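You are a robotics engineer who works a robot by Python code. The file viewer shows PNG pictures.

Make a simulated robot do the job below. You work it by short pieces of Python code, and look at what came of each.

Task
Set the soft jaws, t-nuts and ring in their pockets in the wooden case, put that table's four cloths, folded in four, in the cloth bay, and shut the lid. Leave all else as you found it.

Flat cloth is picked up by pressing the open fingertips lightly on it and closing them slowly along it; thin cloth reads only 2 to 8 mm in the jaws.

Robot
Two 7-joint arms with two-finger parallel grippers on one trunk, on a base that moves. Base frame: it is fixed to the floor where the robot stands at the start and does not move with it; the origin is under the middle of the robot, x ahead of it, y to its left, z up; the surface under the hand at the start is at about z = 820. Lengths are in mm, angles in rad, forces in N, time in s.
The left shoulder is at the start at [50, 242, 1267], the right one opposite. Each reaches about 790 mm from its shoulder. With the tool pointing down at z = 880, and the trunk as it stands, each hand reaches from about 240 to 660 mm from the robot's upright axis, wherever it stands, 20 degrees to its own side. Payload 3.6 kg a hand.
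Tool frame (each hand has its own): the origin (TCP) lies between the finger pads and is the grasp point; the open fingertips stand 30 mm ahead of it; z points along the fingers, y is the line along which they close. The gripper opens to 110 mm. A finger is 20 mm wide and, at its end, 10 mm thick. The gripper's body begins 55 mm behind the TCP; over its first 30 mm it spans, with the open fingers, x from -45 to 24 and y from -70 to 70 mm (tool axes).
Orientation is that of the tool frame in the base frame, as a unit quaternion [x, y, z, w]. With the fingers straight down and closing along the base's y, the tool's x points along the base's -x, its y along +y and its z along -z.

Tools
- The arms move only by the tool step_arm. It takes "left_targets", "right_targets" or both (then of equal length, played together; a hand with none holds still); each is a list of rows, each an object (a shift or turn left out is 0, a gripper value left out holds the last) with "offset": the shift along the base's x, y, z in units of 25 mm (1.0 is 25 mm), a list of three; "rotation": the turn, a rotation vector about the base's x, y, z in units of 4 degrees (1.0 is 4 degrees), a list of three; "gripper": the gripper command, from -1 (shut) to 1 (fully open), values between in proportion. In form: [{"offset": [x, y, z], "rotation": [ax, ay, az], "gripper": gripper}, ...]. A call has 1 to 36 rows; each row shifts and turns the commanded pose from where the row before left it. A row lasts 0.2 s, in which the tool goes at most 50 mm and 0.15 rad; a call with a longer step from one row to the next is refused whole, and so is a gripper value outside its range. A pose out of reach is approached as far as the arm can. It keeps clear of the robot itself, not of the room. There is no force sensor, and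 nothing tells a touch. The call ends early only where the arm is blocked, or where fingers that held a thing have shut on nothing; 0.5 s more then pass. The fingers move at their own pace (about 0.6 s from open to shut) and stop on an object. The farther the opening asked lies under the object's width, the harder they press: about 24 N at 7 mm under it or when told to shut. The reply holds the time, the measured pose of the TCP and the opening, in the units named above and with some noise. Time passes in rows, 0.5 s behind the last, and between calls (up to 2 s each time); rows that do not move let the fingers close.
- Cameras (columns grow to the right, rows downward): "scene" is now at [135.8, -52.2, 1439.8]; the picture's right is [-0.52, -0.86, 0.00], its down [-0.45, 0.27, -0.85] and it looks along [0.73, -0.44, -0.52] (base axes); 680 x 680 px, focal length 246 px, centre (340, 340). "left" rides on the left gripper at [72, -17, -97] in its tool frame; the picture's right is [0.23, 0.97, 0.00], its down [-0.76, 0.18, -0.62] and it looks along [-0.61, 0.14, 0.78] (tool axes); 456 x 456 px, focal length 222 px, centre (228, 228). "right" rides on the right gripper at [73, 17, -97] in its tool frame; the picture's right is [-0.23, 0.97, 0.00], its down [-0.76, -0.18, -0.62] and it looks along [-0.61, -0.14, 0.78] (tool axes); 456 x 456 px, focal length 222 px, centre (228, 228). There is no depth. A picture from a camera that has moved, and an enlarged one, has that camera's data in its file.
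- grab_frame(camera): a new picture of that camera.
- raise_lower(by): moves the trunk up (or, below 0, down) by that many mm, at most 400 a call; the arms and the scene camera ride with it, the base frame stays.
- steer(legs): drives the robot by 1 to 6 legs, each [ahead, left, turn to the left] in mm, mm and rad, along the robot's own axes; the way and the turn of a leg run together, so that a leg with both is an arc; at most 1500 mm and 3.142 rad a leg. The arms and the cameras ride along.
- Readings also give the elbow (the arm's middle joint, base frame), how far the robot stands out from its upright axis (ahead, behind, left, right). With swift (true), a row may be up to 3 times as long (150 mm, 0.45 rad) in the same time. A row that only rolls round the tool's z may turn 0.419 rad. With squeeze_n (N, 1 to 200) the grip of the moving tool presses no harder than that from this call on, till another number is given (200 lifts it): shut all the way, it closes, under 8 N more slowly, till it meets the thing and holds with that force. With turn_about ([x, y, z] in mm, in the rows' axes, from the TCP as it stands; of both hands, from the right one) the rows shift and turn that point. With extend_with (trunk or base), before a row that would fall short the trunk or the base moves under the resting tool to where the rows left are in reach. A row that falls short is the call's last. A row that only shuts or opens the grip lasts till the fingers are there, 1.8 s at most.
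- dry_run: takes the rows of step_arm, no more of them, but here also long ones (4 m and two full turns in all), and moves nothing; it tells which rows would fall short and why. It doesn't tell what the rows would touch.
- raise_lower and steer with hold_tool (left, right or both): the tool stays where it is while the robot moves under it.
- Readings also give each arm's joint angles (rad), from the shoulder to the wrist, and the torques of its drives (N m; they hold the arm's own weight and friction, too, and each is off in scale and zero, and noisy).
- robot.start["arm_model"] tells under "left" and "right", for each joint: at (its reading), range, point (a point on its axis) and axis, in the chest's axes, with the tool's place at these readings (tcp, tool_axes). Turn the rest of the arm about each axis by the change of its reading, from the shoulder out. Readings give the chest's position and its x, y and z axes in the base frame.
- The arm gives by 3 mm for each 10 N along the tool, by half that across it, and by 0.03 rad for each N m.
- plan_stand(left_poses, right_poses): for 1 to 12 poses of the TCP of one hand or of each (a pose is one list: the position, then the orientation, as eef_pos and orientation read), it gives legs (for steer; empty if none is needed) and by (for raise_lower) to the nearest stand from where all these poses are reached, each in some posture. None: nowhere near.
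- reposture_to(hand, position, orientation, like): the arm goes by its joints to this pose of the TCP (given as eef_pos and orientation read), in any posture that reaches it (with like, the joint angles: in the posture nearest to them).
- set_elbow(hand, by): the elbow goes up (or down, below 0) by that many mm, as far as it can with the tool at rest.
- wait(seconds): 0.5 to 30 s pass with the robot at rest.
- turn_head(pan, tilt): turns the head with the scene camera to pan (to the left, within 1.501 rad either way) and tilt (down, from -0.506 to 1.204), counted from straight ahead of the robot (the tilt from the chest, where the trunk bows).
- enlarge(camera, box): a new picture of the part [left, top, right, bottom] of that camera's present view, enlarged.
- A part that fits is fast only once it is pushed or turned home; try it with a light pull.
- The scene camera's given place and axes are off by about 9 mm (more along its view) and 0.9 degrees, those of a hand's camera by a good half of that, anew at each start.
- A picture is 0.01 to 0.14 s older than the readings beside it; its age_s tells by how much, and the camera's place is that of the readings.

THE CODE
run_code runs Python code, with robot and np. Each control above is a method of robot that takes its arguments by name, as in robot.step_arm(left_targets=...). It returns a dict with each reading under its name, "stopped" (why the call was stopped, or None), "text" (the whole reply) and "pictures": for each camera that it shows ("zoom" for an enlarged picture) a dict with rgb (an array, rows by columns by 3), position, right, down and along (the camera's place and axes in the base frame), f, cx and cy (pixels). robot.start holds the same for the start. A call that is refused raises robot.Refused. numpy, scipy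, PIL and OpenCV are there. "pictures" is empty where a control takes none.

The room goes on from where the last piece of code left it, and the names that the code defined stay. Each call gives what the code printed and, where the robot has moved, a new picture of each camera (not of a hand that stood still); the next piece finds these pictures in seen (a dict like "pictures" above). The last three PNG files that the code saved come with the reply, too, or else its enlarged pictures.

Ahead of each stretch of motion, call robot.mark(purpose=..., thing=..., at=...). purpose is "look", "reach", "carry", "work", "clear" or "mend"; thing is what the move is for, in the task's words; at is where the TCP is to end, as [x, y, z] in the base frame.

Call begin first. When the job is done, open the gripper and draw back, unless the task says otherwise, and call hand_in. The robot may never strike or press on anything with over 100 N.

Request:
begin()

```text
The code runs in /workdir/runs/start0.
clock: 0.0
left_eef_pos: [412.8, 2.1, 1262.4]
left_orientation: [-0.003, 1.0, 0.001, 0.0]
left_grip_width: 110.0
left_joint angles: [2.232, 0.195, -1.703, 1.538, -1.63, 1.927, -2.45]
left_joint torques: [17.66, 2.06, 7.15, -3.02, 0.07, -0.06, -0.27]
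left_elbow: [314.0, 274.1, 1433.9]
right_eef_pos: [296.4, -289.2, 1195.9]
right_orientation: [0.004, 1.0, 0.001, 0.002]
right_grip_width: 110.0
right_joint angles: [2.775, 1.196, -2.32, 2.386, 2.641, -1.874, 1.646]
right_joint torques: [6.82, -7.71, 5.72, -2.68, 0.01, 0.02, 0.0]
right_elbow: [126.1, -524.0, 1379.2]
trunk travel left (down, up): [-382.0, 381.0]
robot x, y, heading: [-2.5, -6.2, -0.006]
stands out: [470.0, 270.0, 330.0, 600.0]
chest position: [30.8, -0.2, 1268.8]
chest axes: [[0.9964, 0.0, -0.0844], [0.0, 1.0, 0.0002], [0.0844, -0.0002, 0.9964]]
head pan, tilt: [-0.543, 0.552]
at 0 s; pictures: scene, right, left
```

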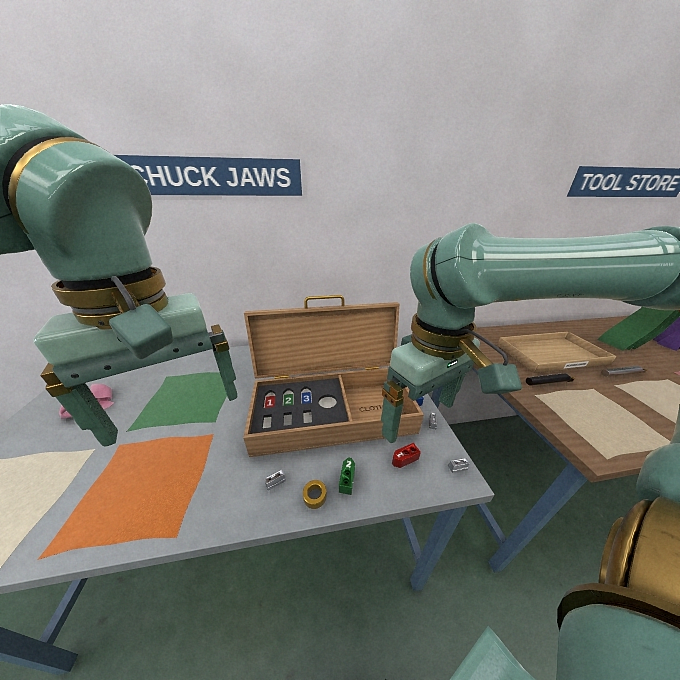

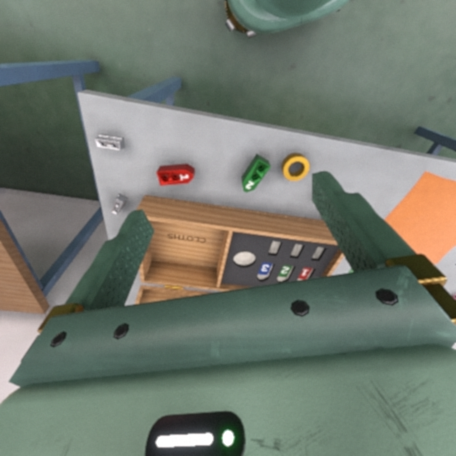

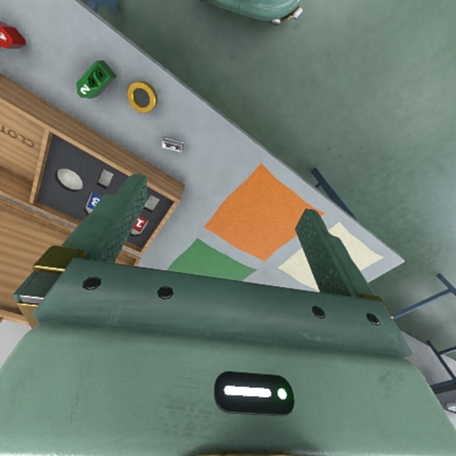

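```python
import json
from PIL import Image
print({k:(v if k not in ('pictures','text','arm_model') else '...') for k,v in robot.start.items()})
print(robot.start['arm_model'])
for k,p in robot.start['pictures'].items():
    print(k,{a:b for a,b in p.items() if a!='rgb'})
r=robot.enlarge(camera='scene',box=[220,280,500,560])
r=robot.enlarge(camera='scene',box=[0,330,260,590])
r=robot.enlarge(camera='scene',box=[440,280,680,520])
```

```text
{'stopped': None, 'text': '...', 'clock': 0.0, 'left_eef_pos': [412.8, 2.1, 1262.4], 'left_orientation': [-0.003, 1.0, 0.001, 0.0], 'left_grip_width': 110.0, 'left_joint angles': [2.232, 0.195, -1.703, 1.538, -1.63, 1.927, -2.45], 'left_joint torques': [17.66, 2.06, 7.15, -3.02, 0.07, -0.06, -0.27], 'left_elbow': [314.0, 274.1, 1433.9], 'right_eef_pos': [296.4, -289.2, 1195.9], 'right_orientation': [0.004, 1.0, 0.001, 0.002], 'right_grip_width': 110.0, 'right_joint angles': [2.775, 1.196, -2.32, 2.386, 2.641, -1.874, 1.646], 'right_joint torques': [6.82, -7.71, 5.72, -2.68, 0.01, 0.02, 0.0], 'right_elbow': [126.1, -524.0, 1379.2], 'trunk travel left (down, up)': [-382.0, 381.0], 'robot x, y, heading': [-2.5, -6.2, -0.006], 'stands out': [470.0, 270.0, 330.0, 600.0], 'chest position': [30.8, -0.2, 1268.8], 'chest axes': [[0.9964, 0.0, -0.0844], [0.0, 1.0, 0.0002], [0.0844, -0.0002, 0.9964]], 'head pan, tilt': [-0.543, 0.552], 'pictures': '...', 'arm_model': '...'}
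{'left': {'at': [2.2321, 0.19478, -1.70431, 1.53816, -1.63031, 1.92702, -2.45009], 'range': [[-1.15192, 2.96706], [-0.40143, 2.56563], [-2.56563, 2.56563], [0.03491, 2.51327], [-2.86234, 2.86234], [-2.86234, 2.86234], [-3.00197, 3.00197]], 'point': [[19.5, 173.9, 0.2], [19.5, 241.9, 0.2], [91.9, 260.1, 56.6], [267.8, 274.0, 188.6], [313.9, 191.6, 209.2], [364.5, 2.5, 215.6], [369.1, 2.5, 160.8]], 'axis': [[0.0, -1.0, 0.0002], [-0.6144, 0.0001, 0.789], [-0.7741, -0.1936, -0.6028], [0.5886, 0.1304, -0.7978], [-0.2583, 0.9655, -0.0327], [0.5026, 0.6709, 0.5452], [-0.0848, -0.0006, 0.9964]], 'slides': [False, False, False, False, False, False, False], 'tcp': [380.6, 2.6, 26.3], 'tool_axes': [[-0.9964, -0.0078, -0.0848], [-0.0078, 1.0, 0.0], [0.0848, 0.0006, -0.9964]]}, 'right': {'at': [2.77595, 1.1959, -2.31989, 2.38656, 2.64086, -1.87518, 1.64515], 'range': [[-1.15192, 2.96706], [-0.40143, 2.56563], [-2.56563, 2.56563], [0.03491, 2.51327], [-2.86234, 2.86234], [-2.86234, 2.86234], [-3.00197, 3.00197]], 'point': [[19.4, -173.5, 0.3], [19.4, -241.5, 0.3], [31.7, -328.6, 32.3], [85.9, -524.0, 118.5], [154.0, -457.5, 135.6], [253.3, -288.8, 139.5], [258.2, -288.7, 84.8]], 'axis': [[0.0, -1.0, 0.0002], [0.934, -0.0001, -0.3572], [0.1308, -0.9305, 0.3422], [-0.4577, 0.2495, 0.8534], [0.5074, 0.8615, 0.0203], [0.905, 0.0575, -0.4215], [0.0887, 0.0008, -0.9961]], 'slides': [False, False, False, False, False, False, False], 'tcp': [270.2, -288.6, -49.7], 'tool_axes': [[-0.996, 0.0084, -0.0887], [0.0083, 1.0, 0.0015], [0.0887, 0.0008, -0.9961]]}}
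scene {'position': array([ 135.8,  -52.2, 1439.8]), 'right': array([-5.166e-01, -8.563e-01,  1.000e-04]), 'down': array([-0.449 ,  0.2708, -0.8515]), 'along': array([ 0.7291, -0.4399, -0.5244]), 'f': 245.6, 'cx': 340.0, 'cy': 340.0, 'age_s': 0.045}
right {'position': array([ 222.9, -271.6, 1292.7]), 'right': array([0.237 , 0.9715, 0.002 ]), 'down': array([ 0.7565, -0.1858,  0.627 ]), 'along': array([ 0.6096, -0.1471, -0.779 ]), 'f': 222.3, 'cx': 228.0, 'cy': 228.0, 'age_s': 0.024}
left {'position': array([ 339.7,  -15.7, 1358.8]), 'right': array([-2.330e-01,  9.725e-01,  6.000e-04]), 'down': array([0.7596, 0.1817, 0.6245]), 'along': array([ 0.6073,  0.1459, -0.781 ]), 'f': 222.3, 'cx': 228.0, 'cy': 228.0, 'age_s': 0.04}
at 0 s; pictures: 002_zoom.png, 003_zoom.png, 004_zoom.png
```

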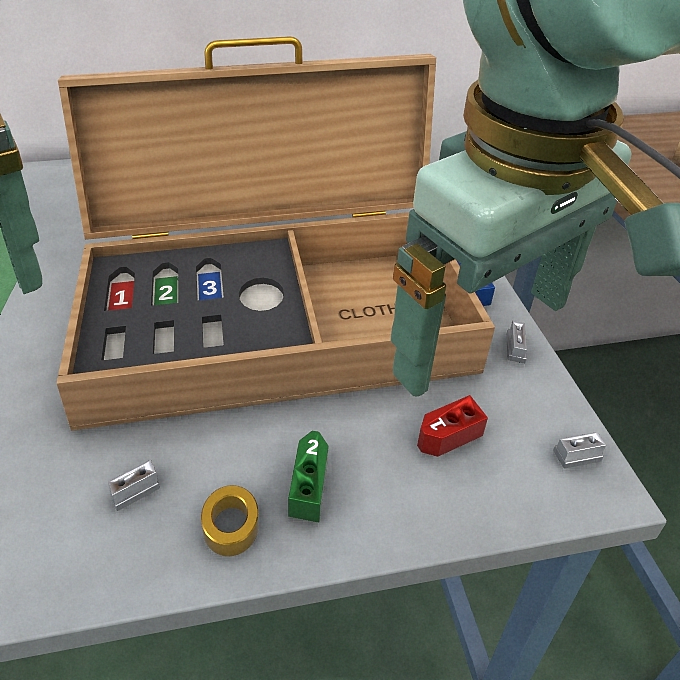

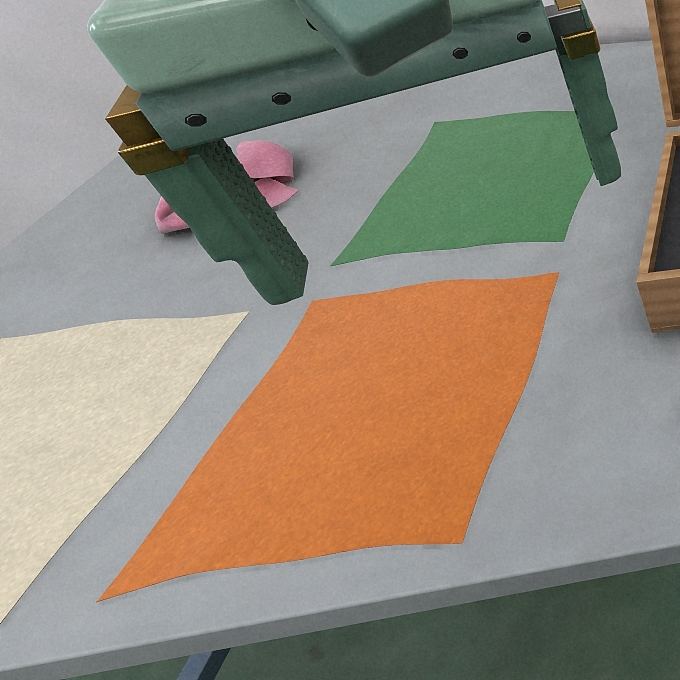

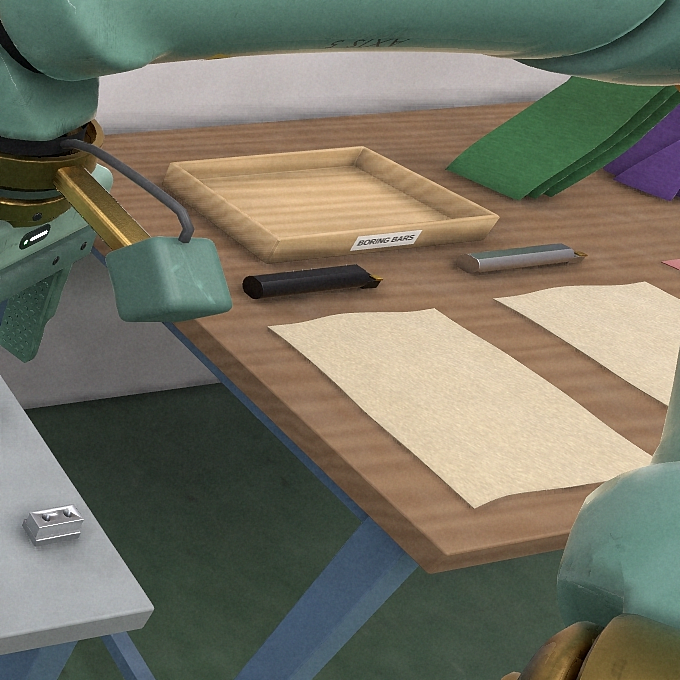

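```python
import cv2
from scipy.spatial.transform import Rotation as Rot
np.set_printoptions(precision=1,suppress=True,linewidth=150)
def ray(p,u,v):
    d=np.array(p['along'])+np.array(p['right'])*(u-p['cx'])/p['f']+np.array(p['down'])*(v-p['cy'])/p['f']
    return np.array(p['position'],float),d/np.linalg.norm(d)
def hit(p,u,v,z=820):
    o,d=ray(p,u,v); return o+d*(z-o[2])/d[2]
def proj(p,P):
    d=np.array(P,float)-np.array(p['position'])
    a=d@np.array(p['along'])
    return np.stack([p['cx']+p['f']*(d@np.array(p['right']))/a,p['cy']+p['f']*(d@np.array(p['down']))/a],-1)
def tri(obs):
    A=np.zeros((3,3));b=np.zeros(3)
    for p,u,v in obs:
        o,d=ray(p,u,v);M=np.eye(3)-np.outer(d,d);A+=M;b+=M@o
    X=np.linalg.solve(A,b)
    return X,[float(np.linalg.norm(np.cross(X-ray(p,u,v)[0],ray(p,u,v)[1]))) for p,u,v in obs]
S0=robot.start['pictures']
s=S0['scene']
for n,(u,v) in dict(tabcorner=(494,496),tabedge=(0,588),or_nl=(39,559),or_nr=(177,537),or_fr=(213,434),or_fl=(120,445),gr_nl=(127,431),gr_nr=(216,422),gr_fl=(166,377),gr_fr=(222,373),cr_fr=(94,449),pink=(88,403),caseNL=(249,457),caseNR=(420,434),ring=(315,497),green=(347,478),red=(406,458),n1=(275,481),n2=(459,467),n3=(433,422),blue=(420,403),back=(230,346),back2=(48,385),tab2=(588,482)).items():
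    print(n,hit(s,u,v))
print(tri([(s,494,496),(S0['right'],78,93)]))
print(tri([(s,177,537),(S0['right'],426,171),(S0['left'],262,163)]))
print(tri([(s,39,559),(S0['left'],325,213)]))
print(tri([(s,213,434),(S0['left'],205,227)]))
print(tri([(s,120,445),(S0['left'],264,261)]))
```

```text
tabcorner [ 205.6 -520.5  820. ]
tabedge [579.4 404.  820. ]
or_nl [600.2 358.7 820. ]
or_nr [501.2 125.2 820. ]
or_fr [736.7  25.5 820. ]
or_fl [833.3 256.8 820. ]
gr_nl [881.6 245.2 820. ]
gr_nr [779.6  11.3 820. ]
gr_fl [1111.4  144.9  820. ]
gr_fr [1025.4  -44.5  820. ]
cr_fr [855.1 317.3 820. ]
pink [1090.2  371.8  820. ]
caseNL [606.7 -47.9 820. ]
caseNR [ 419.3 -500.6  820. ]
ring [ 422.7 -156.4  820. ]
green [ 421.4 -245.1  820. ]
red [ 384.5 -410.7  820. ]
n1 [507.7 -87.6 820. ]
n2 [ 294.3 -511.4  820. ]
n3 [ 429.8 -568.6  820. ]
blue [ 507.7 -594.   820. ]
back [1215.1 -108.8  820. ]
back2 [1284.3  519.6  820. ]
tab2 [ 104.  -752.1  820. ]
(array([ 220.6, -643.5,  661.5]), [3.984891568562417, 3.984891568562444])
(array([540.4, 131.2, 791.3]), [19.799843113489004, 14.595683190726895, 6.933361681812179])
(array([748.1, 487.7, 620.8]), [2.48975841560449, 2.489758415604418])
(array([868.8,  32. , 690.6]), [11.104299749868979, 11.104299749869012])
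(array([1205. ,  412.4,  487.8]), [9.102651558556042, 9.102651558555864])
at 0 s; pictures: none, as the robot has not moved
```

```python
L=S0['left'];R=S0['right']
for n,(u,v) in dict(or_nr=(262,163),or_nl=(325,213),or_fl=(264,261),or_fr=(205,227),tabcorner=(404,262),ring=(142,96),green=(96,79),n1=(173,144),cr_nl=(384,258),cr_fr=(278,267),gr_nr=(198,238),gr_nl=(256,270)).items(): print('L',n,hit(L,u,v))
for n,(u,v) in dict(tabcorner=(78,93),ring=(296,167),green=(256,173),red=(175,175),n2=(110,142),n3=(119,204),or_nr=(426,171)).items(): print('R',n,hit(R,u,v))
def ortho(p,x0,x1,y0,y1,z=820,sc=1.0):
    # top view: up = +x, left = +y
    H=int((x1-x0)*sc);W=int((y1-y0)*sc)
    X=x1-(np.arange(H)+.5)/sc;Y=y1-(np.arange(W)+.5)/sc
    G=np.stack(np.broadcast_arrays(X[:,None],Y[None,:],z),-1).astype(float)
    uv=proj(p,G).astype(np.float32)
    a=(G-p['position'])@p['along']; uv[a<=0]=-10
    return cv2.remap(np.ascontiguousarray(p['rgb']),uv[...,0]-.5,uv[...,1]-.5,cv2.INTER_CUBIC)
def grid(im,x0,x1,y0,y1,sc,step=100):
    im=im.copy()
    for x in range(int(np.ceil(x0/step)*step),int(x1)+1,step):
        r=int((x1-x)*sc);cv2.line(im,(0,r),(im.shape[1],r),(255,255,0),1);cv2.putText(im,str(x),(2,r-2),0,.4,(255,0,0),1)
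    for y in range(int(np.ceil(y0/step)*step),int(y1)+1,step):
        c=int((y1-y)*sc);cv2.line(im,(c,0),(c,im.shape[0]),(255,255,0),1);cv2.putText(im,str(y),(c+2,12),0,.4,(255,0,0),1)
    return im
B=(100,1400,-800,900)
for n,p in (('s',s),('L',L),('R',R)):
    Image.fromarray(grid(ortho(p,*B,sc=.6),*B,.6)).save(f'o_{n}.png')
```

```text
L or_nr [535.2 119.4 820. ]
L or_nl [637.2 349.7 820. ]
L or_fl [873.9 242.9 820. ]
L or_fr [771.4  14.9 820. ]
L tabcorner [763.7 726.5 820. ]
L ring [ 454.9 -173.9  820. ]
L green [ 445.9 -264.2  820. ]
L n1 [ 539.9 -102.2  820. ]
L cr_nl [762.4 644.3 820. ]
L cr_fr [892.  302.5 820. ]
L gr_nr [821.2   0.6 820. ]
L gr_nl [926.1 230.3 820. ]
R tabcorner [ 218.9 -552.4  820. ]
R ring [ 458.9 -171.6  820. ]
R green [ 451.8 -260.9  820. ]
R red [ 412.6 -441.8  820. ]
R n2 [ 311.3 -544.7  820. ]
R n3 [ 452.5 -608.1  820. ]
R or_nr [538.7 114.3 820. ]
at 0 s; pictures: o_s.png, o_L.png, o_R.png
```

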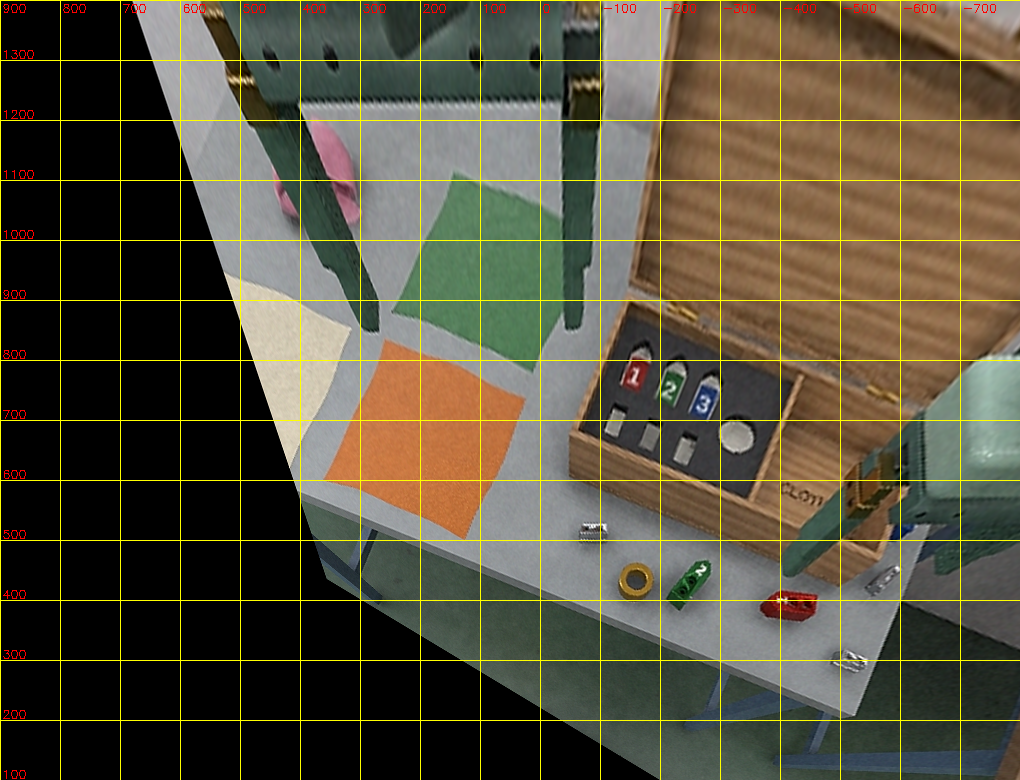

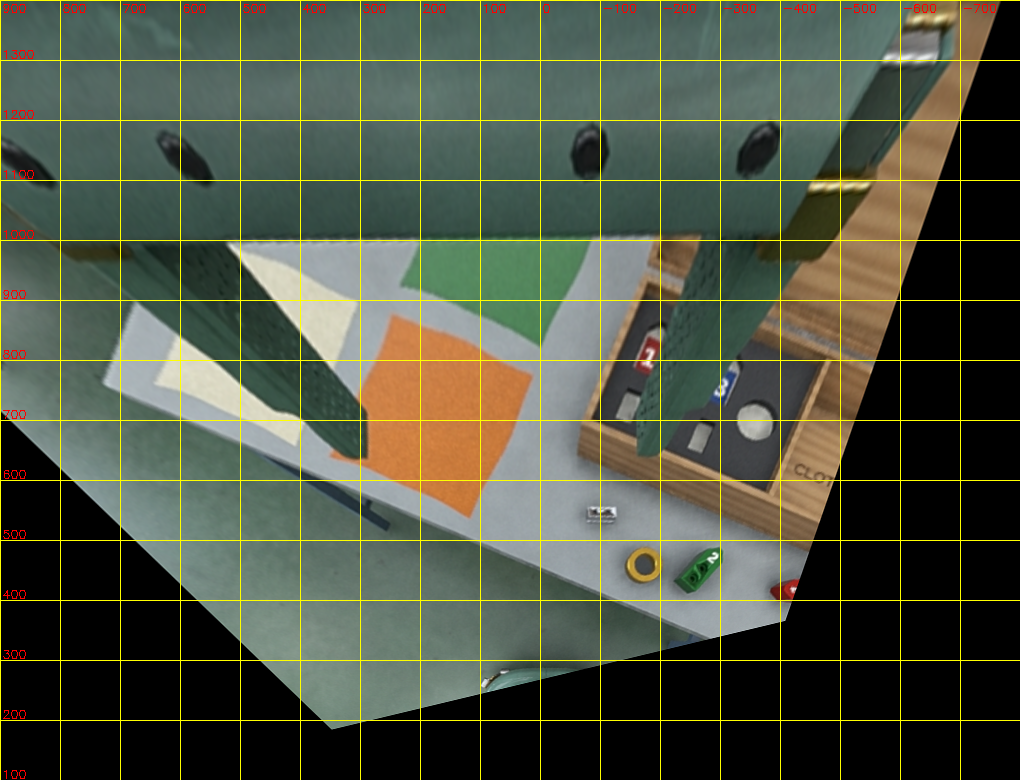

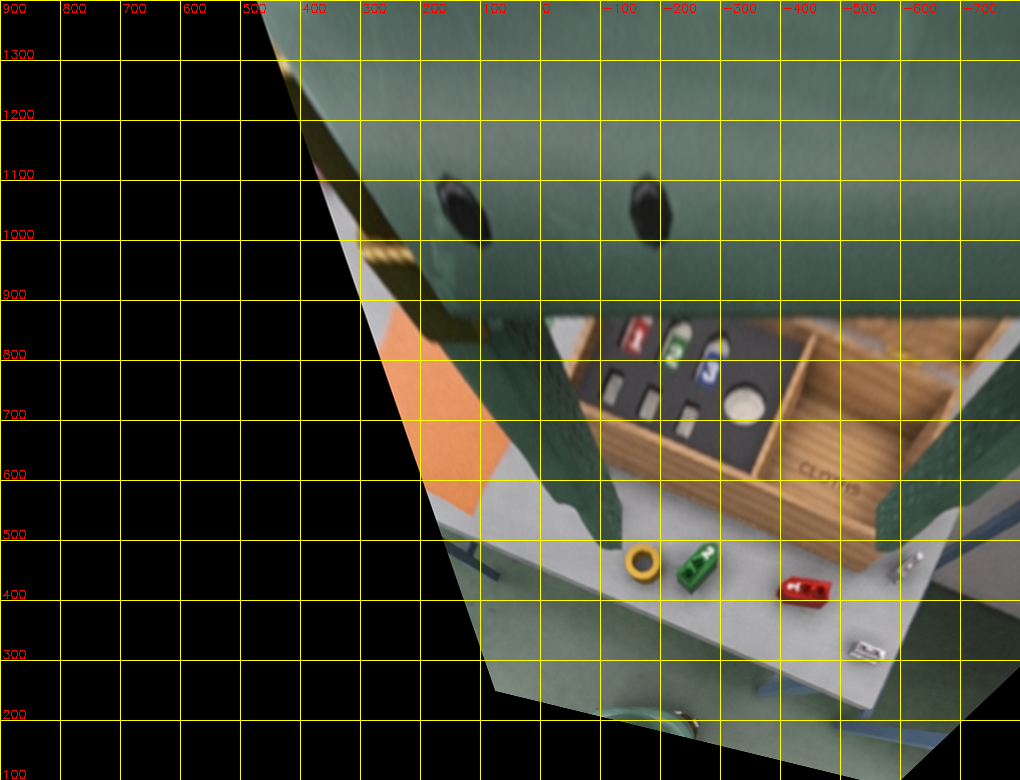

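```python
import time
Z={}
def zoom(cam,box,name=None):
    r=robot.enlarge(camera=cam,box=[int(b) for b in box]); p=r['pictures']['zoom']
    if name: Z[name]=p
    return p
p=zoom('scene',[245,360,365,480],'s_pock'); print({a:b for a,b in p.items() if a!='rgb'},p['rgb'].shape)
p=zoom('scene',[255,420,375,540],'s_parts1')
p=zoom('scene',[375,380,495,500],'s_parts2')
```

```text
{'position': array([ 135.8,  -52.2, 1439.8]), 'right': array([-0.5, -0.9,  0. ]), 'down': array([-0.4,  0.3, -0.9]), 'along': array([ 0.7, -0.4, -0.5]), 'f': 1392.0, 'cx': 538.3, 'cy': -113.3, 'age_s': 0.045} (680, 680, 3)
at 0 s; pictures: 005_zoom.png, 006_zoom.png, 007_zoom.png
```

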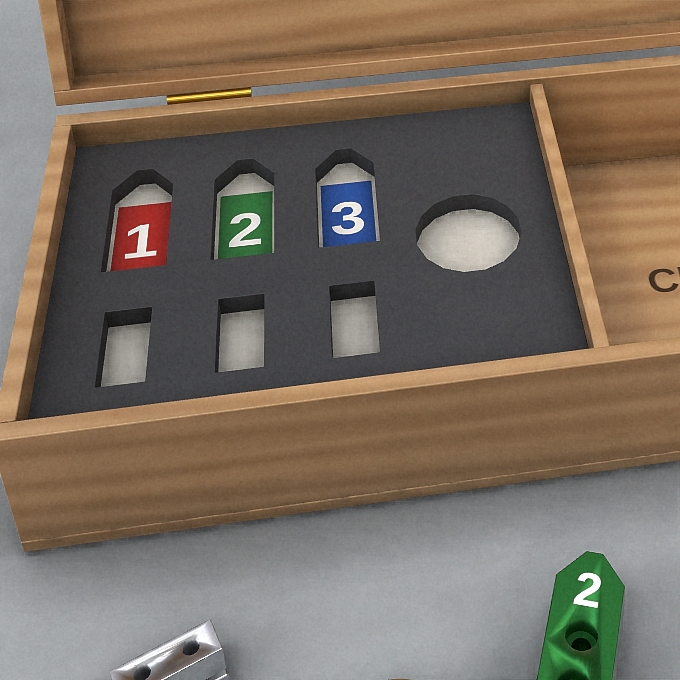

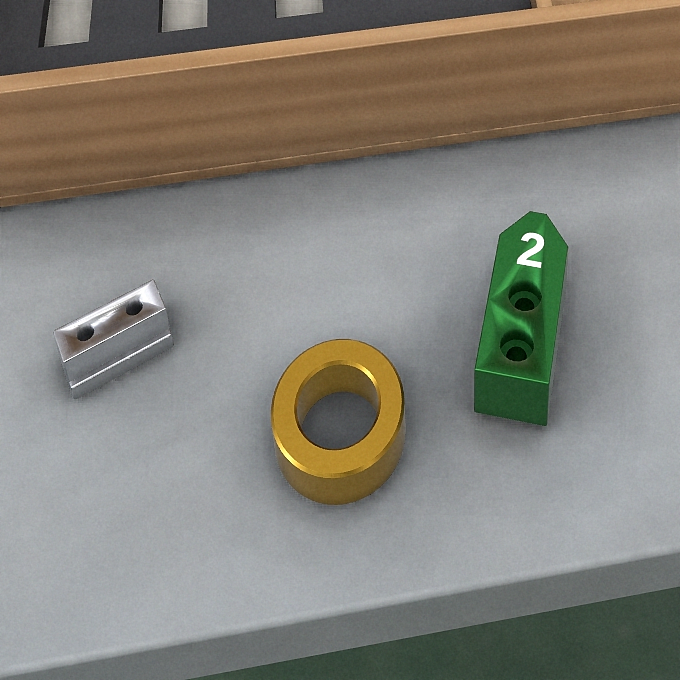

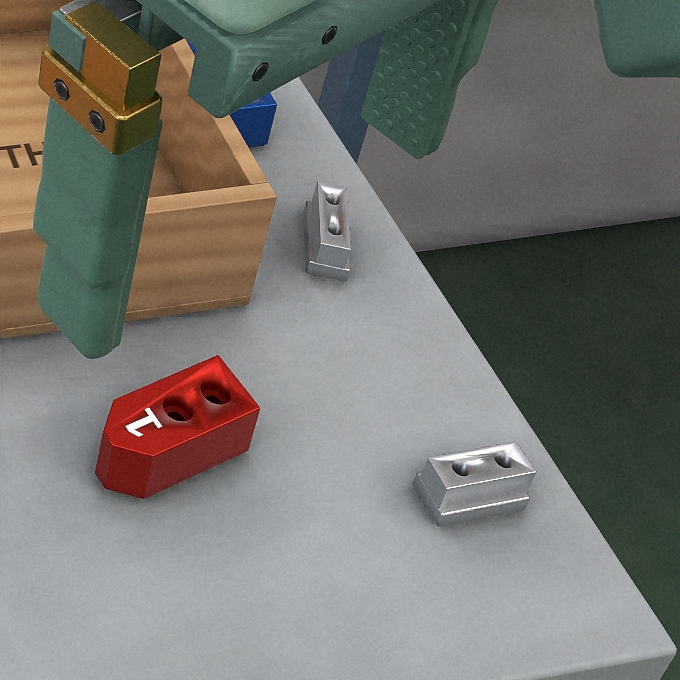

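```python
p=zoom('right',[70,80,220,230],'r_parts2'); print({a:b for a,b in p.items() if a!='rgb'},p['rgb'].shape)
p=zoom('right',[210,140,360,290],'r_parts1')
p=zoom('left',[20,50,220,250],'l_parts1')
```

```text
{'position': array([ 222.9, -271.6, 1292.7]), 'right': array([0.2, 1. , 0. ]), 'down': array([ 0.8, -0.2,  0.6]), 'along': array([ 0.6, -0.1, -0.8]), 'f': 675.9, 'cx': 480.3, 'cy': 449.9, 'age_s': 0.024} (456, 456, 3)
at 0 s; pictures: 008_zoom.png, 009_zoom.png, 010_zoom.png
```

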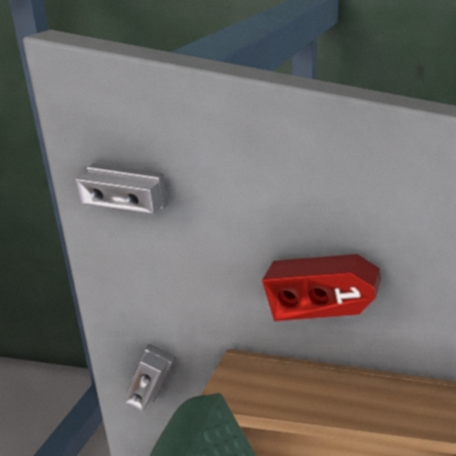

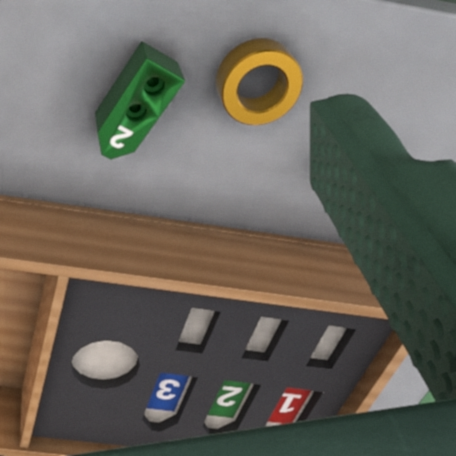

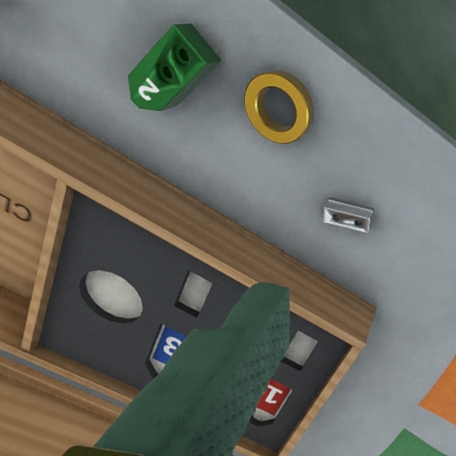

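```python
robot.mark(purpose='look',thing='cloths',at=[412.8,2.1,1262.4])
r=robot.turn_head(pan=0.35,tilt=0.8)
print(r['text'])
```

```text
clock: 1.6
left_eef_pos: [412.8, 2.2, 1262.4]
left_orientation: [-0.003, 1.0, 0.001, 0.0]
left_grip_width: 110.0
left_joint angles: [2.232, 0.195, -1.703, 1.538, -1.63, 1.927, -2.45]
left_joint torques: [17.69, 2.16, 7.13, -3.0, 0.08, -0.05, -0.28]
left_elbow: [314.0, 274.1, 1433.9]
right_eef_pos: [296.4, -289.1, 1195.9]
right_orientation: [0.004, 1.0, 0.001, 0.002]
right_grip_width: 110.0
right_joint angles: [2.775, 1.196, -2.32, 2.386, 2.641, -1.874, 1.646]
right_joint torques: [6.84, -7.53, 5.78, -2.55, 0.03, 0.04, 0.0]
right_elbow: [126.1, -524.0, 1379.2]
trunk travel left (down, up): [-382.0, 381.0]
robot x, y, heading: [-2.5, -6.2, -0.006]
stands out: [470.0, 270.0, 330.0, 600.0]
chest position: [30.8, -0.2, 1268.8]
chest axes: [[0.9964, 0.0, -0.0844], [0.0, 1.0, 0.0002], [0.0844, -0.0002, 0.9964]]
head pan, tilt: [0.349, 0.798]
at 2 s; pictures: scene
```

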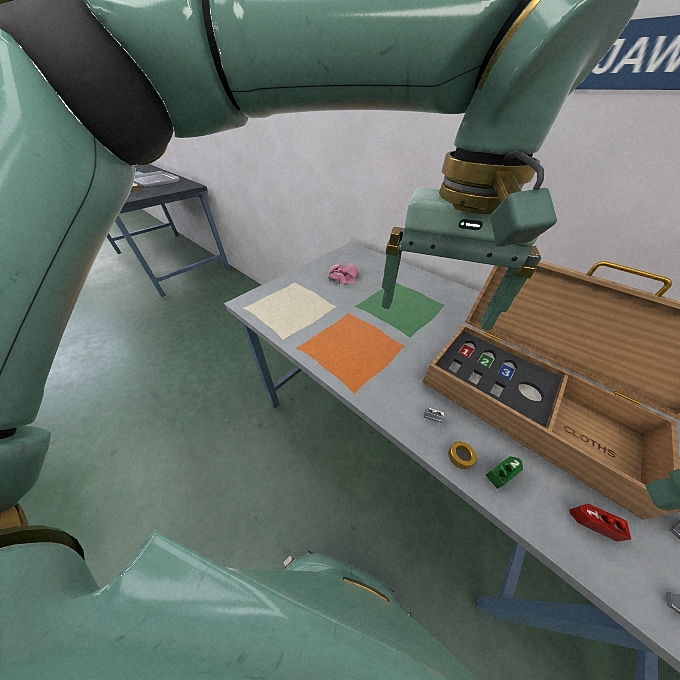

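```python
s2=seen['scene']; Z['s2']=s2
p=zoom('scene',[312,243,372,303],'s2_pink')
p=zoom('scene',[215,220,455,460],'s2_cloths')
p=zoom('scene',[415,260,680,525],'s2_case')
```

```text
at 2 s; pictures: 013_zoom.png, 014_zoom.png, 015_zoom.png
```

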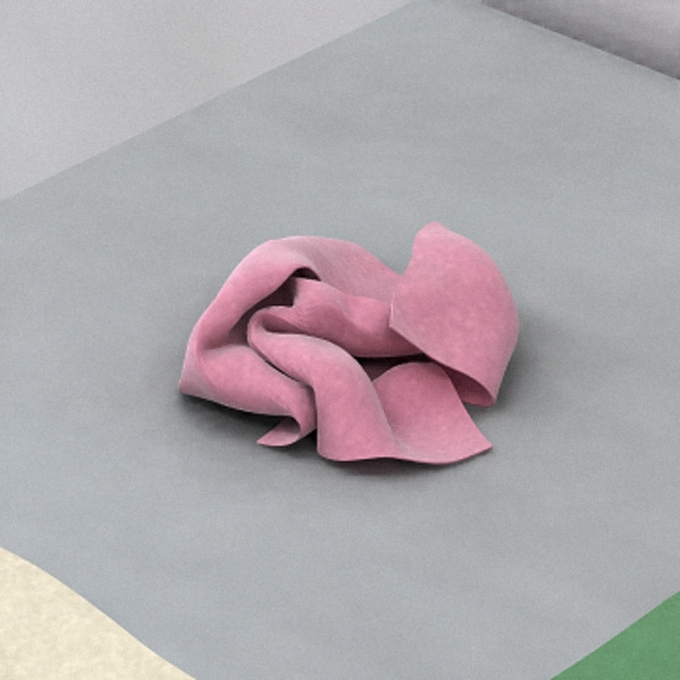

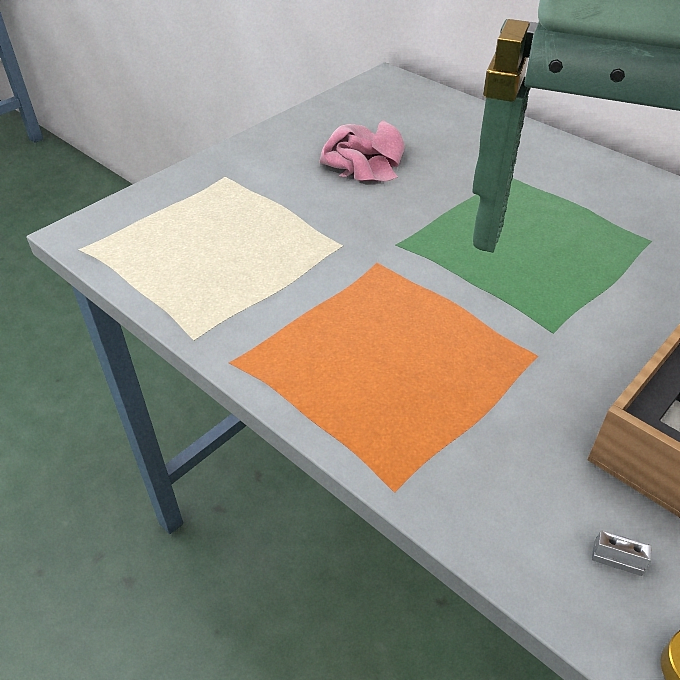

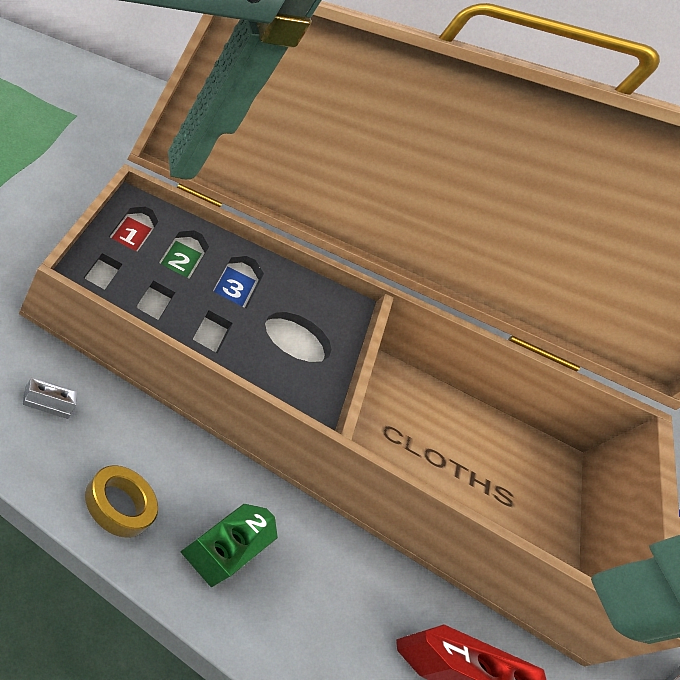

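```python
def zoom_save(cam,box,name,up=2):
    p=zoom(cam,box,name)
    im=Image.fromarray(p['rgb']).resize((p['rgb'].shape[1]*up,p['rgb'].shape[0]*up),Image.BICUBIC); im.save(name+'.png'); return p
zoom_save('left',[185,130,415,360],'l_cloths')
zoom_save('left',[15,100,195,280],'l_case')
zoom_save('right',[120,160,350,390],'r_case')
```

```text
at 2 s; pictures: l_cloths.png, l_case.png, r_case.png
```

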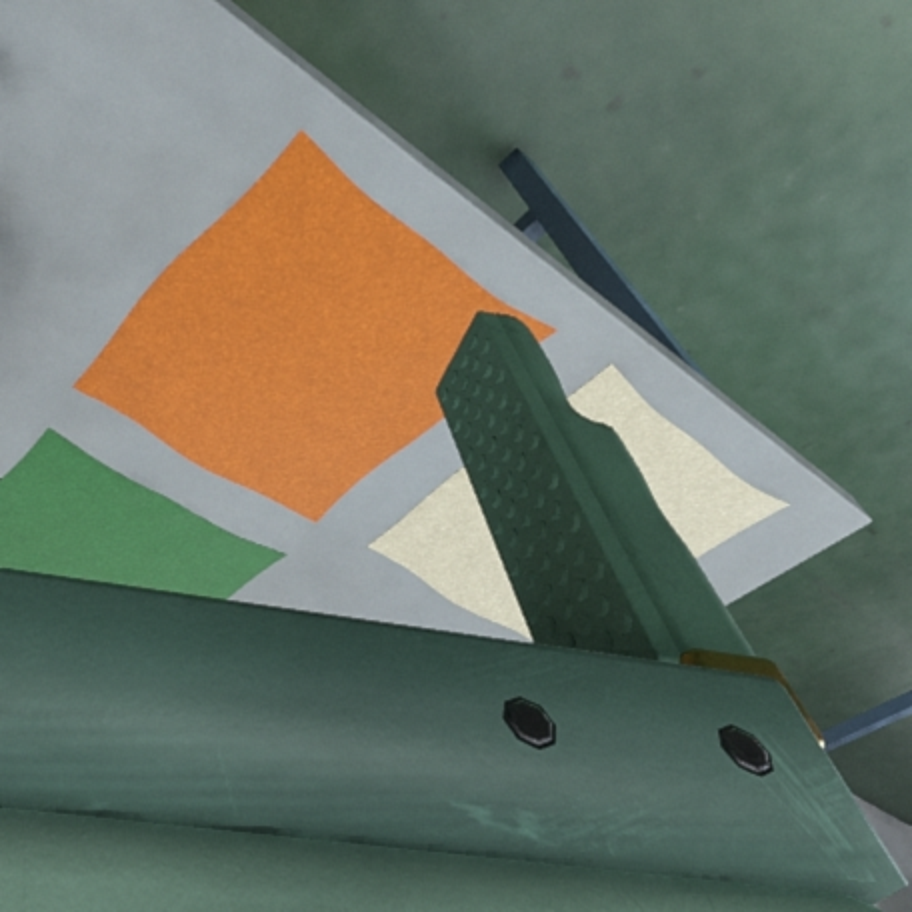

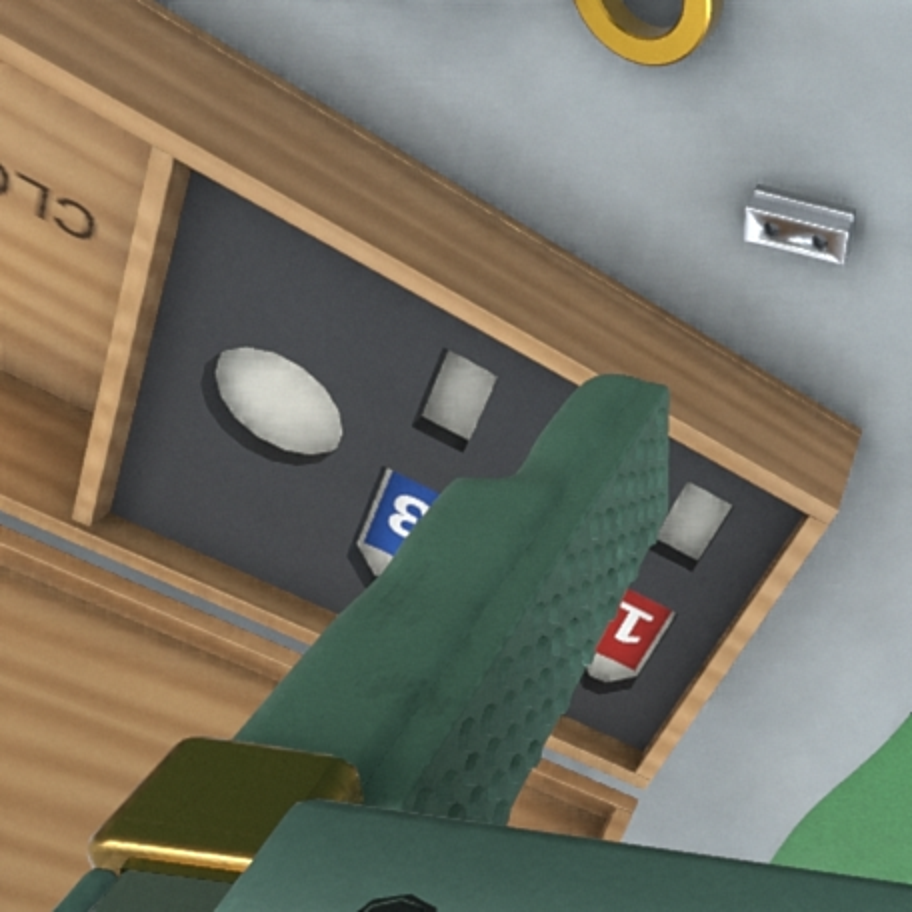

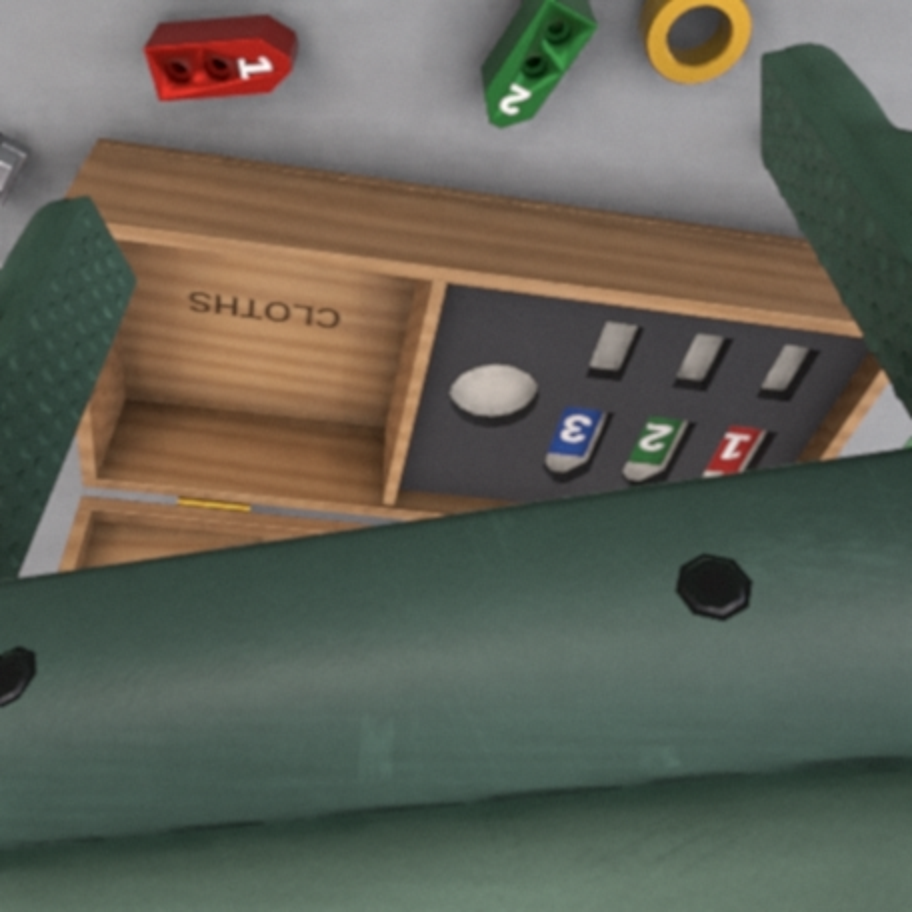

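```python
from scipy.optimize import least_squares
Z['s']=s;Z['L']=L;Z['R']=R
def camof(n): return {'s':'scene','l':'left','r':'right'}[n[0].lower()]
OBS=[]
def add(pic,d,k=1.0):
    for n,(u,v) in d.items(): OBS.append((pic,n,u/k,v/k))
add('s2_cloths',dict(tNL=(27,237),tFL=(386,63),cNL=(79,249),cNR=(194,339),cFR=(343,245),cFL=(225,177),oNL=(229,363),oNR=(394,493),oFR=(538,356),oFL=(378,263),gNL=(396,244),gNR=(554,333),gFR=(652,241),kNLb=(588,460),kNLt=(610,408)))
k=260/680
add('s',{n:(u*k,330+v*k) for n,(u,v) in dict(oNL=(97,602),oNR=(462,543),oFR=(558,273),oFL=(313,300),gNL=(330,266),gNR=(564,241),gFL=(435,123),cFR=(249,312)).items()})
add('l_cloths',dict(oNR=(302,130),oFR=(73,387),oFL=(316,522),oNL=(556,330),gNR=(49,428),gNL=(287,554),cFR=(368,546),cNR=(612,364),cNL=(791,505),tNL=(872,520)),2)
add('l_case',dict(kNLb=(861,432),kNLt=(836,515),kFLt=(646,788),dFL=(91,524),dFR=(73,521),dNL=(174,157),dNR=(151,146),t3FL=(464,451),t3FR=(414,425),t3NR=(446,348),t3NL=(497,375),t1NL=(732,508),t1FL=(693,570),t1NR=(686,482),j3NR=(386,467),n1a=(821,242),n1b=(771,229)),2)
add('r_case',dict(kNRb=(98,140),dFL=(395,504),dFR=(384,503),dNL=(447,283),dNR=(432,281),t1NL=(818,349),t2NL=(731,337),t3NL=(642,325),t3NR=(606,321),t3FR=(587,376),t3FL=(620,380),t2FR=(674,386),t1FR=(758,397),t1FL=(788,401),j3NL=(614,412),j2NL=(692,422),j1NL=(773,433),rTa=(144,49),rTb=(160,101),gTl=(595,22)),2)
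add('s_pock',dict(t1FL=(106,312),t1FR=(152,307),t1NR=(146,381),t1NL=(95,387),t2FL=(219,298),t2FR=(264,294),t2NR=(264,368),t2NL=(215,374),t3FL=(330,285),t3FR=(375,281),t3NR=(381,353),t3NL=(333,359),j1NL=(101,272),j1NR=(167,265),j2NL=(211,260),j2NR=(274,253),j3NL=(319,248),j3NR=(380,241),kNLb=(24,551),kFLt=(55,118),dFL=(531,85),dFR=(541,84),dNL=(593,348),dNR=(608,346)))
add('s_parts1',dict(gTl=(475,369),gTr=(551,382),gBl=(474,411),gBr=(547,425),n1a=(86,331),n1b=(134,307)))
add('s_parts2',dict(tNR=(676,650),rTb=(219,355),rTa=(260,406),rBa=(248,451),kNRb=(248,303),kNRt=(276,197),n2a=(461,469),n2b=(503,461)))
add('r_parts2',dict(tNR=(24,38),kNRb=(227,350),rTa=(262,280),rTb=(274,321),rBa=(274,261),n2a=(133,199),n2b=(97,194)))
add('r_parts1',dict(gTl=(185,80),gTr=(146,59),gBr=(141,41)))
add('l_parts1',dict(gTl=(221,61),gTr=(181,39)))
add('s2_case',dict(kNLb=(19,313),kNLt=(37,267),kFLt=(127,168),dFL=(384,295),dFR=(393,297),dNL=(343,434),dNR=(352,438),kNRb=(586,665),kFRt=(671,417),gTl=(195,538),gTr=(227,570),gBl=(181,551),gBr=(211,586),t3FL=(208,313),t3FR=(232,322),t3NR=(217,353),t3NL=(192,342),t1FL=(102,254),t1FR=(123,262),t1NR=(105,290),t1NL=(85,281)))
ONT={'tNL','tFL','tNR','kNLb','kNRb','gBl','gBr','rBa'}|{c+k for c in 'cog' for k in ('NL','NR','FL','FR')}
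def corr(p,e):
    # e: 3 transl (cam axes), 3 rot (cam axes)
    M=np.stack([p['right'],p['down'],p['along']],1)
    U,_,Vt=np.linalg.svd(M);M=U@Vt
    M2=M@Rot.from_rotvec(e[3:]).as_matrix()
    q=dict(p);q['position']=np.array(p['position'])+M@e[:3];q['right'],q['down'],q['along']=M2.T
    return q
CAL={c:np.zeros(6) for c in ('scene','left','right')}
def ba(OBS,ONT,zt0=820,zs=3,verbose=True):
    names=sorted({o[1] for o in OBS});cnt={n:len({tuple(np.round(Z[o[0]]['position']/60)) for o in OBS if o[1]==n}) for n in names}
    names=[n for n in names if cnt[n]>1 or n in ONT];O=[o for o in OBS if o[1] in names]
    X0=np.array([hit(Z[[o for o in O if o[1]==n][0][0]],*[o for o in O if o[1]==n][0][2:],820 if n in ONT else 860) for n in names])
    cams=['scene','left','right']
    def res(x):
        e={c:x[6*i:6*i+6]*np.array([1,1,1,.001,.001,.001]) for i,c in enumerate(cams)};zt=x[18];X=x[19:].reshape(-1,3)
        P={k:corr(Z[k],e[camof(k)]) for k in {o[0] for o in O}}
        r=[]
        for pic,n,u,v in O:
            r+=list((proj(P[pic],X[names.index(n)])-[u,v])/max(.7*P[pic]['f']/700,.4))
        for i,n in enumerate(names):
            if n in ONT: r.append((X[i,2]-zt)/.7)
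        r+=list(x[:6]/[5,5,8,10,10,10])+list(x[6:12]/[4,4,4,7,7,7])+list(x[12:18]/[4,4,4,7,7,7])+[(zt-zt0)/zs]
        return np.array(r)
    so=least_squares(res,np.r_[np.zeros(18),zt0,X0.ravel()],loss='soft_l1')
    x=so.x;rr=res(x)
    if verbose:
        print(x[:18].reshape(3,6),x[18],'rms',rr.std())
        for i,o in enumerate(O):
            if np.abs(rr[2*i:2*i+2]).max()>3: print('out',o,rr[2*i:2*i+2])
    return {c:x[6*i:6*i+6]*np.array([1,1,1,.001,.001,.001]) for i,c in enumerate(cams)},dict(zip(names,x[19:].reshape(-1,3))),x[18]
CAL,PT,zt=ba(OBS,ONT)
d=PT['tNL']-PT['tNR'];TH=np.arctan2(-d[0],d[1]);print('heading',TH,np.linalg.norm(d))
EA=np.array([np.cos(TH),np.sin(TH),0]);EB=np.array([-np.sin(TH),np.cos(TH),0]);O0=np.r_[PT['tNR'][:2],0]
def T(P): P=np.array(P,float)-O0; return np.stack([P@EA,P@EB,P[...,2]],-1)
def W(a,b,z): return O0+a*EA+b*EB+np.array([0,0,z])
for n,P in PT.items(): print(n,P,T(P))
```

```text
[[ -4.5 -13.3  -2.2   8.2  18.7   4.2]
 [ -2.3  -2.2 -11.2  13.1   7.9   9.1]
 [  3.5  -6.9   0.1  13.1   1.9  -4.7]] 818.2810797129536 rms 1.7941031190201553
out ('r_case', 'gTl', 297.5, 11.0) [3.  1.3]
out ('s_parts1', 'gTr', 551.0, 382.0) [-8.3 -0.4]
out ('r_parts1', 'gTr', 146.0, 59.0) [-0.7  4.4]
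out ('l_parts1', 'gTl', 221.0, 61.0) [-22.4   6.4]
out ('l_parts1', 'gTr', 181.0, 39.0) [-0.2 -9.4]
out ('s2_case', 'kFLt', 127.0, 168.0) [-3.9 -5.7]
out ('s2_case', 'gTr', 227.0, 570.0) [-4.3  0.3]
out ('s2_case', 't3FL', 208.0, 313.0) [ 0.8 -3.1]
out ('s2_case', 't1NL', 85.0, 281.0) [-1.2 -4.8]
heading -0.39964234780722957 1392.3909563262662
cFL [988.7 542.7 818.3] [ 294.9 1305.1  818.3]
cFR [883.9 304.5 818.3] [ 291.1 1044.9  818.3]
cNL [750.9 652.4 818.4] [  33.1 1313.6  818.4]
cNR [646.1 414.1 818.4] [  29.4 1053.3  818.4]
dFL [ 717.5 -410.3  896.6] [415.9 321.6 896.6]
dFR [ 717.8 -418.7  895.5] [419.4 314.  895.5]
dNL [ 526.5 -329.2  899.6] [208.4 322.1 899.6]
dNR [ 524.8 -337.3  898.1] [209.9 313.9 898.1]
gBl [ 415.7 -223.6  818.3] [ 65.2 376.2 818.3]
gBr [ 394.8 -246.7  818.1] [ 55.  346.8 818.1]
gFL [1148.5  125.9  818.3] [604.3 983.3 818.3]
gFR [1046.3 -110.5  818.3] [602.1 725.8 818.3]
gNL [911.1 235.  818.4] [343.1 991.4 818.4]
gNR [806.8  -2.3 818.3] [339.4 732.3 818.3]
gTl [ 416.3 -223.2  847.9] [ 65.6 376.8 847.9]
gTr [ 401.1 -247.   841.8] [ 60.9 349.  841.8]
j1NL [ 732.6 -141.1  872.6] [325.  575.5 872.6]
j2NL [ 708.9 -195.7  872. ] [324.5 516.1 872. ]
j3NL [ 677.8 -247.7  879.8] [316.  456.  879.8]
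j3NR [ 666.6 -279.5  877.5] [318.1 422.3 877.5]
kFLt [ 830.7 -149.4  906.2] [418.7 606.  906.2]
kNLb [627.5 -62.1 818.1] [197.5 607.4 818.1]
kNLt [631.2 -62.7 899. ] [201.1 608.3 899. ]
kNRb [ 432.5 -524.   818.5] [197.6 106.1 818.5]
n1a [523.3 -90.  842.8] [112.3 541.2 842.8]
n1b [ 522.1 -112.   843.6] [119.8 520.5 843.6]
n2a [ 304.4 -518.1  844.1] [ 77.3  61.6 844.1]
n2b [ 296.7 -540.1  842.1] [ 78.7  38.4 842.1]
oFL [864.2 246.7 818.3] [295.3 984.  818.3]
oFR [760.6  10.4 818.3] [291.9 725.9 818.3]
oNL [625.9 356.  818.1] [ 33.3 992.  818.1]
oNR [521.2 118.8 818. ] [ 29.2 732.7 818. ]
rBa [ 372.7 -457.3  818.3] [116.5 144.2 818.3]
rTa [ 371.2 -455.1  856.9] [114.3 145.6 856.9]
rTb [ 401.8 -460.4  855.3] [144.5 152.7 855.3]
t1FL [ 694.2 -133.4  879.3] [286.6 567.7 879.3]
t1FR [ 681.9 -154.2  883.7] [283.5 543.7 883.7]
t1NL [ 651.  -115.4  878.7] [239.9 567.4 878.7]
t1NR [ 641.3 -137.4  879. ] [239.5 543.4 879. ]
t2FR [ 658.2 -207.4  883.9] [282.3 485.5 883.9]
t2NL [ 629.8 -168.3  876.2] [240.9 510.5 876.2]
t3FL [ 647.2 -240.6  880.5] [285.1 450.6 880.5]
t3FR [ 637.  -261.2  882.7] [283.7 427.6 882.7]
t3NL [ 603.7 -222.4  879.2] [237.9 450.4 879.2]
t3NR [ 595.  -244.   879.8] [238.3 427.2 879.8]
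tFL [1483.1  426.8  818.3] [ 795.4 1390.7  818.3]
tNL [751.  737.9 818.3] [   0.  1392.4  818.3]
tNR [ 209.2 -544.8  818.3] [  0.    0.  818.3]
at 2 s; pictures: none, as the robot has not moved
```

```python
RD=Rot.from_quat([0,1,0,0])
def ori(yaw,pitch=0,roll=0):
    # yaw (deg) in the table frame; pitch>0: fingers lean towards the tool's -x (away from camera)
    return Rot.from_euler('z',TH+np.radians(yaw))*Rot.from_euler('y',-np.radians(pitch))*Rot.from_euler('x',np.radians(roll))*RD
def pose(a,b,z,yaw=0,pitch=0,roll=0): return list(W(a,b,z))+list(ori(yaw,pitch,roll).as_quat())
def ps(**k):
    r=robot.plan_stand(**k); print(r['text'][:600]); return r
r=ps(right_poses=[pose(330,50,858,0),pose(357,440,915,0),pose(357,440,960,0),pose(120,180,858,103),pose(357,558,915,0)])
print(r.keys())
r=ps(right_poses=[pose(330,50,858,0),pose(357,440,915,0),pose(357,440,960,0)],left_poses=[pose(120,180,858,103),pose(357,558,915,0)])
r=ps(right_poses=[pose(600,730,850,0)],left_poses=[pose(600,985,850,0)])
r=ps(right_poses=[pose(750,730,850,0)])
```

```text
legs: [[300.0, 0.0, 0.0]]
by: 0.0
dict_keys(['stopped', 'text', 'legs', 'by', 'pictures'])
legs: [[225.0, -225.0, 0.0], [0.0, 0.0, -0.262]]
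by: 0.0
legs: None
by: None
legs: None
by: None
at 2 s; pictures: scene
```

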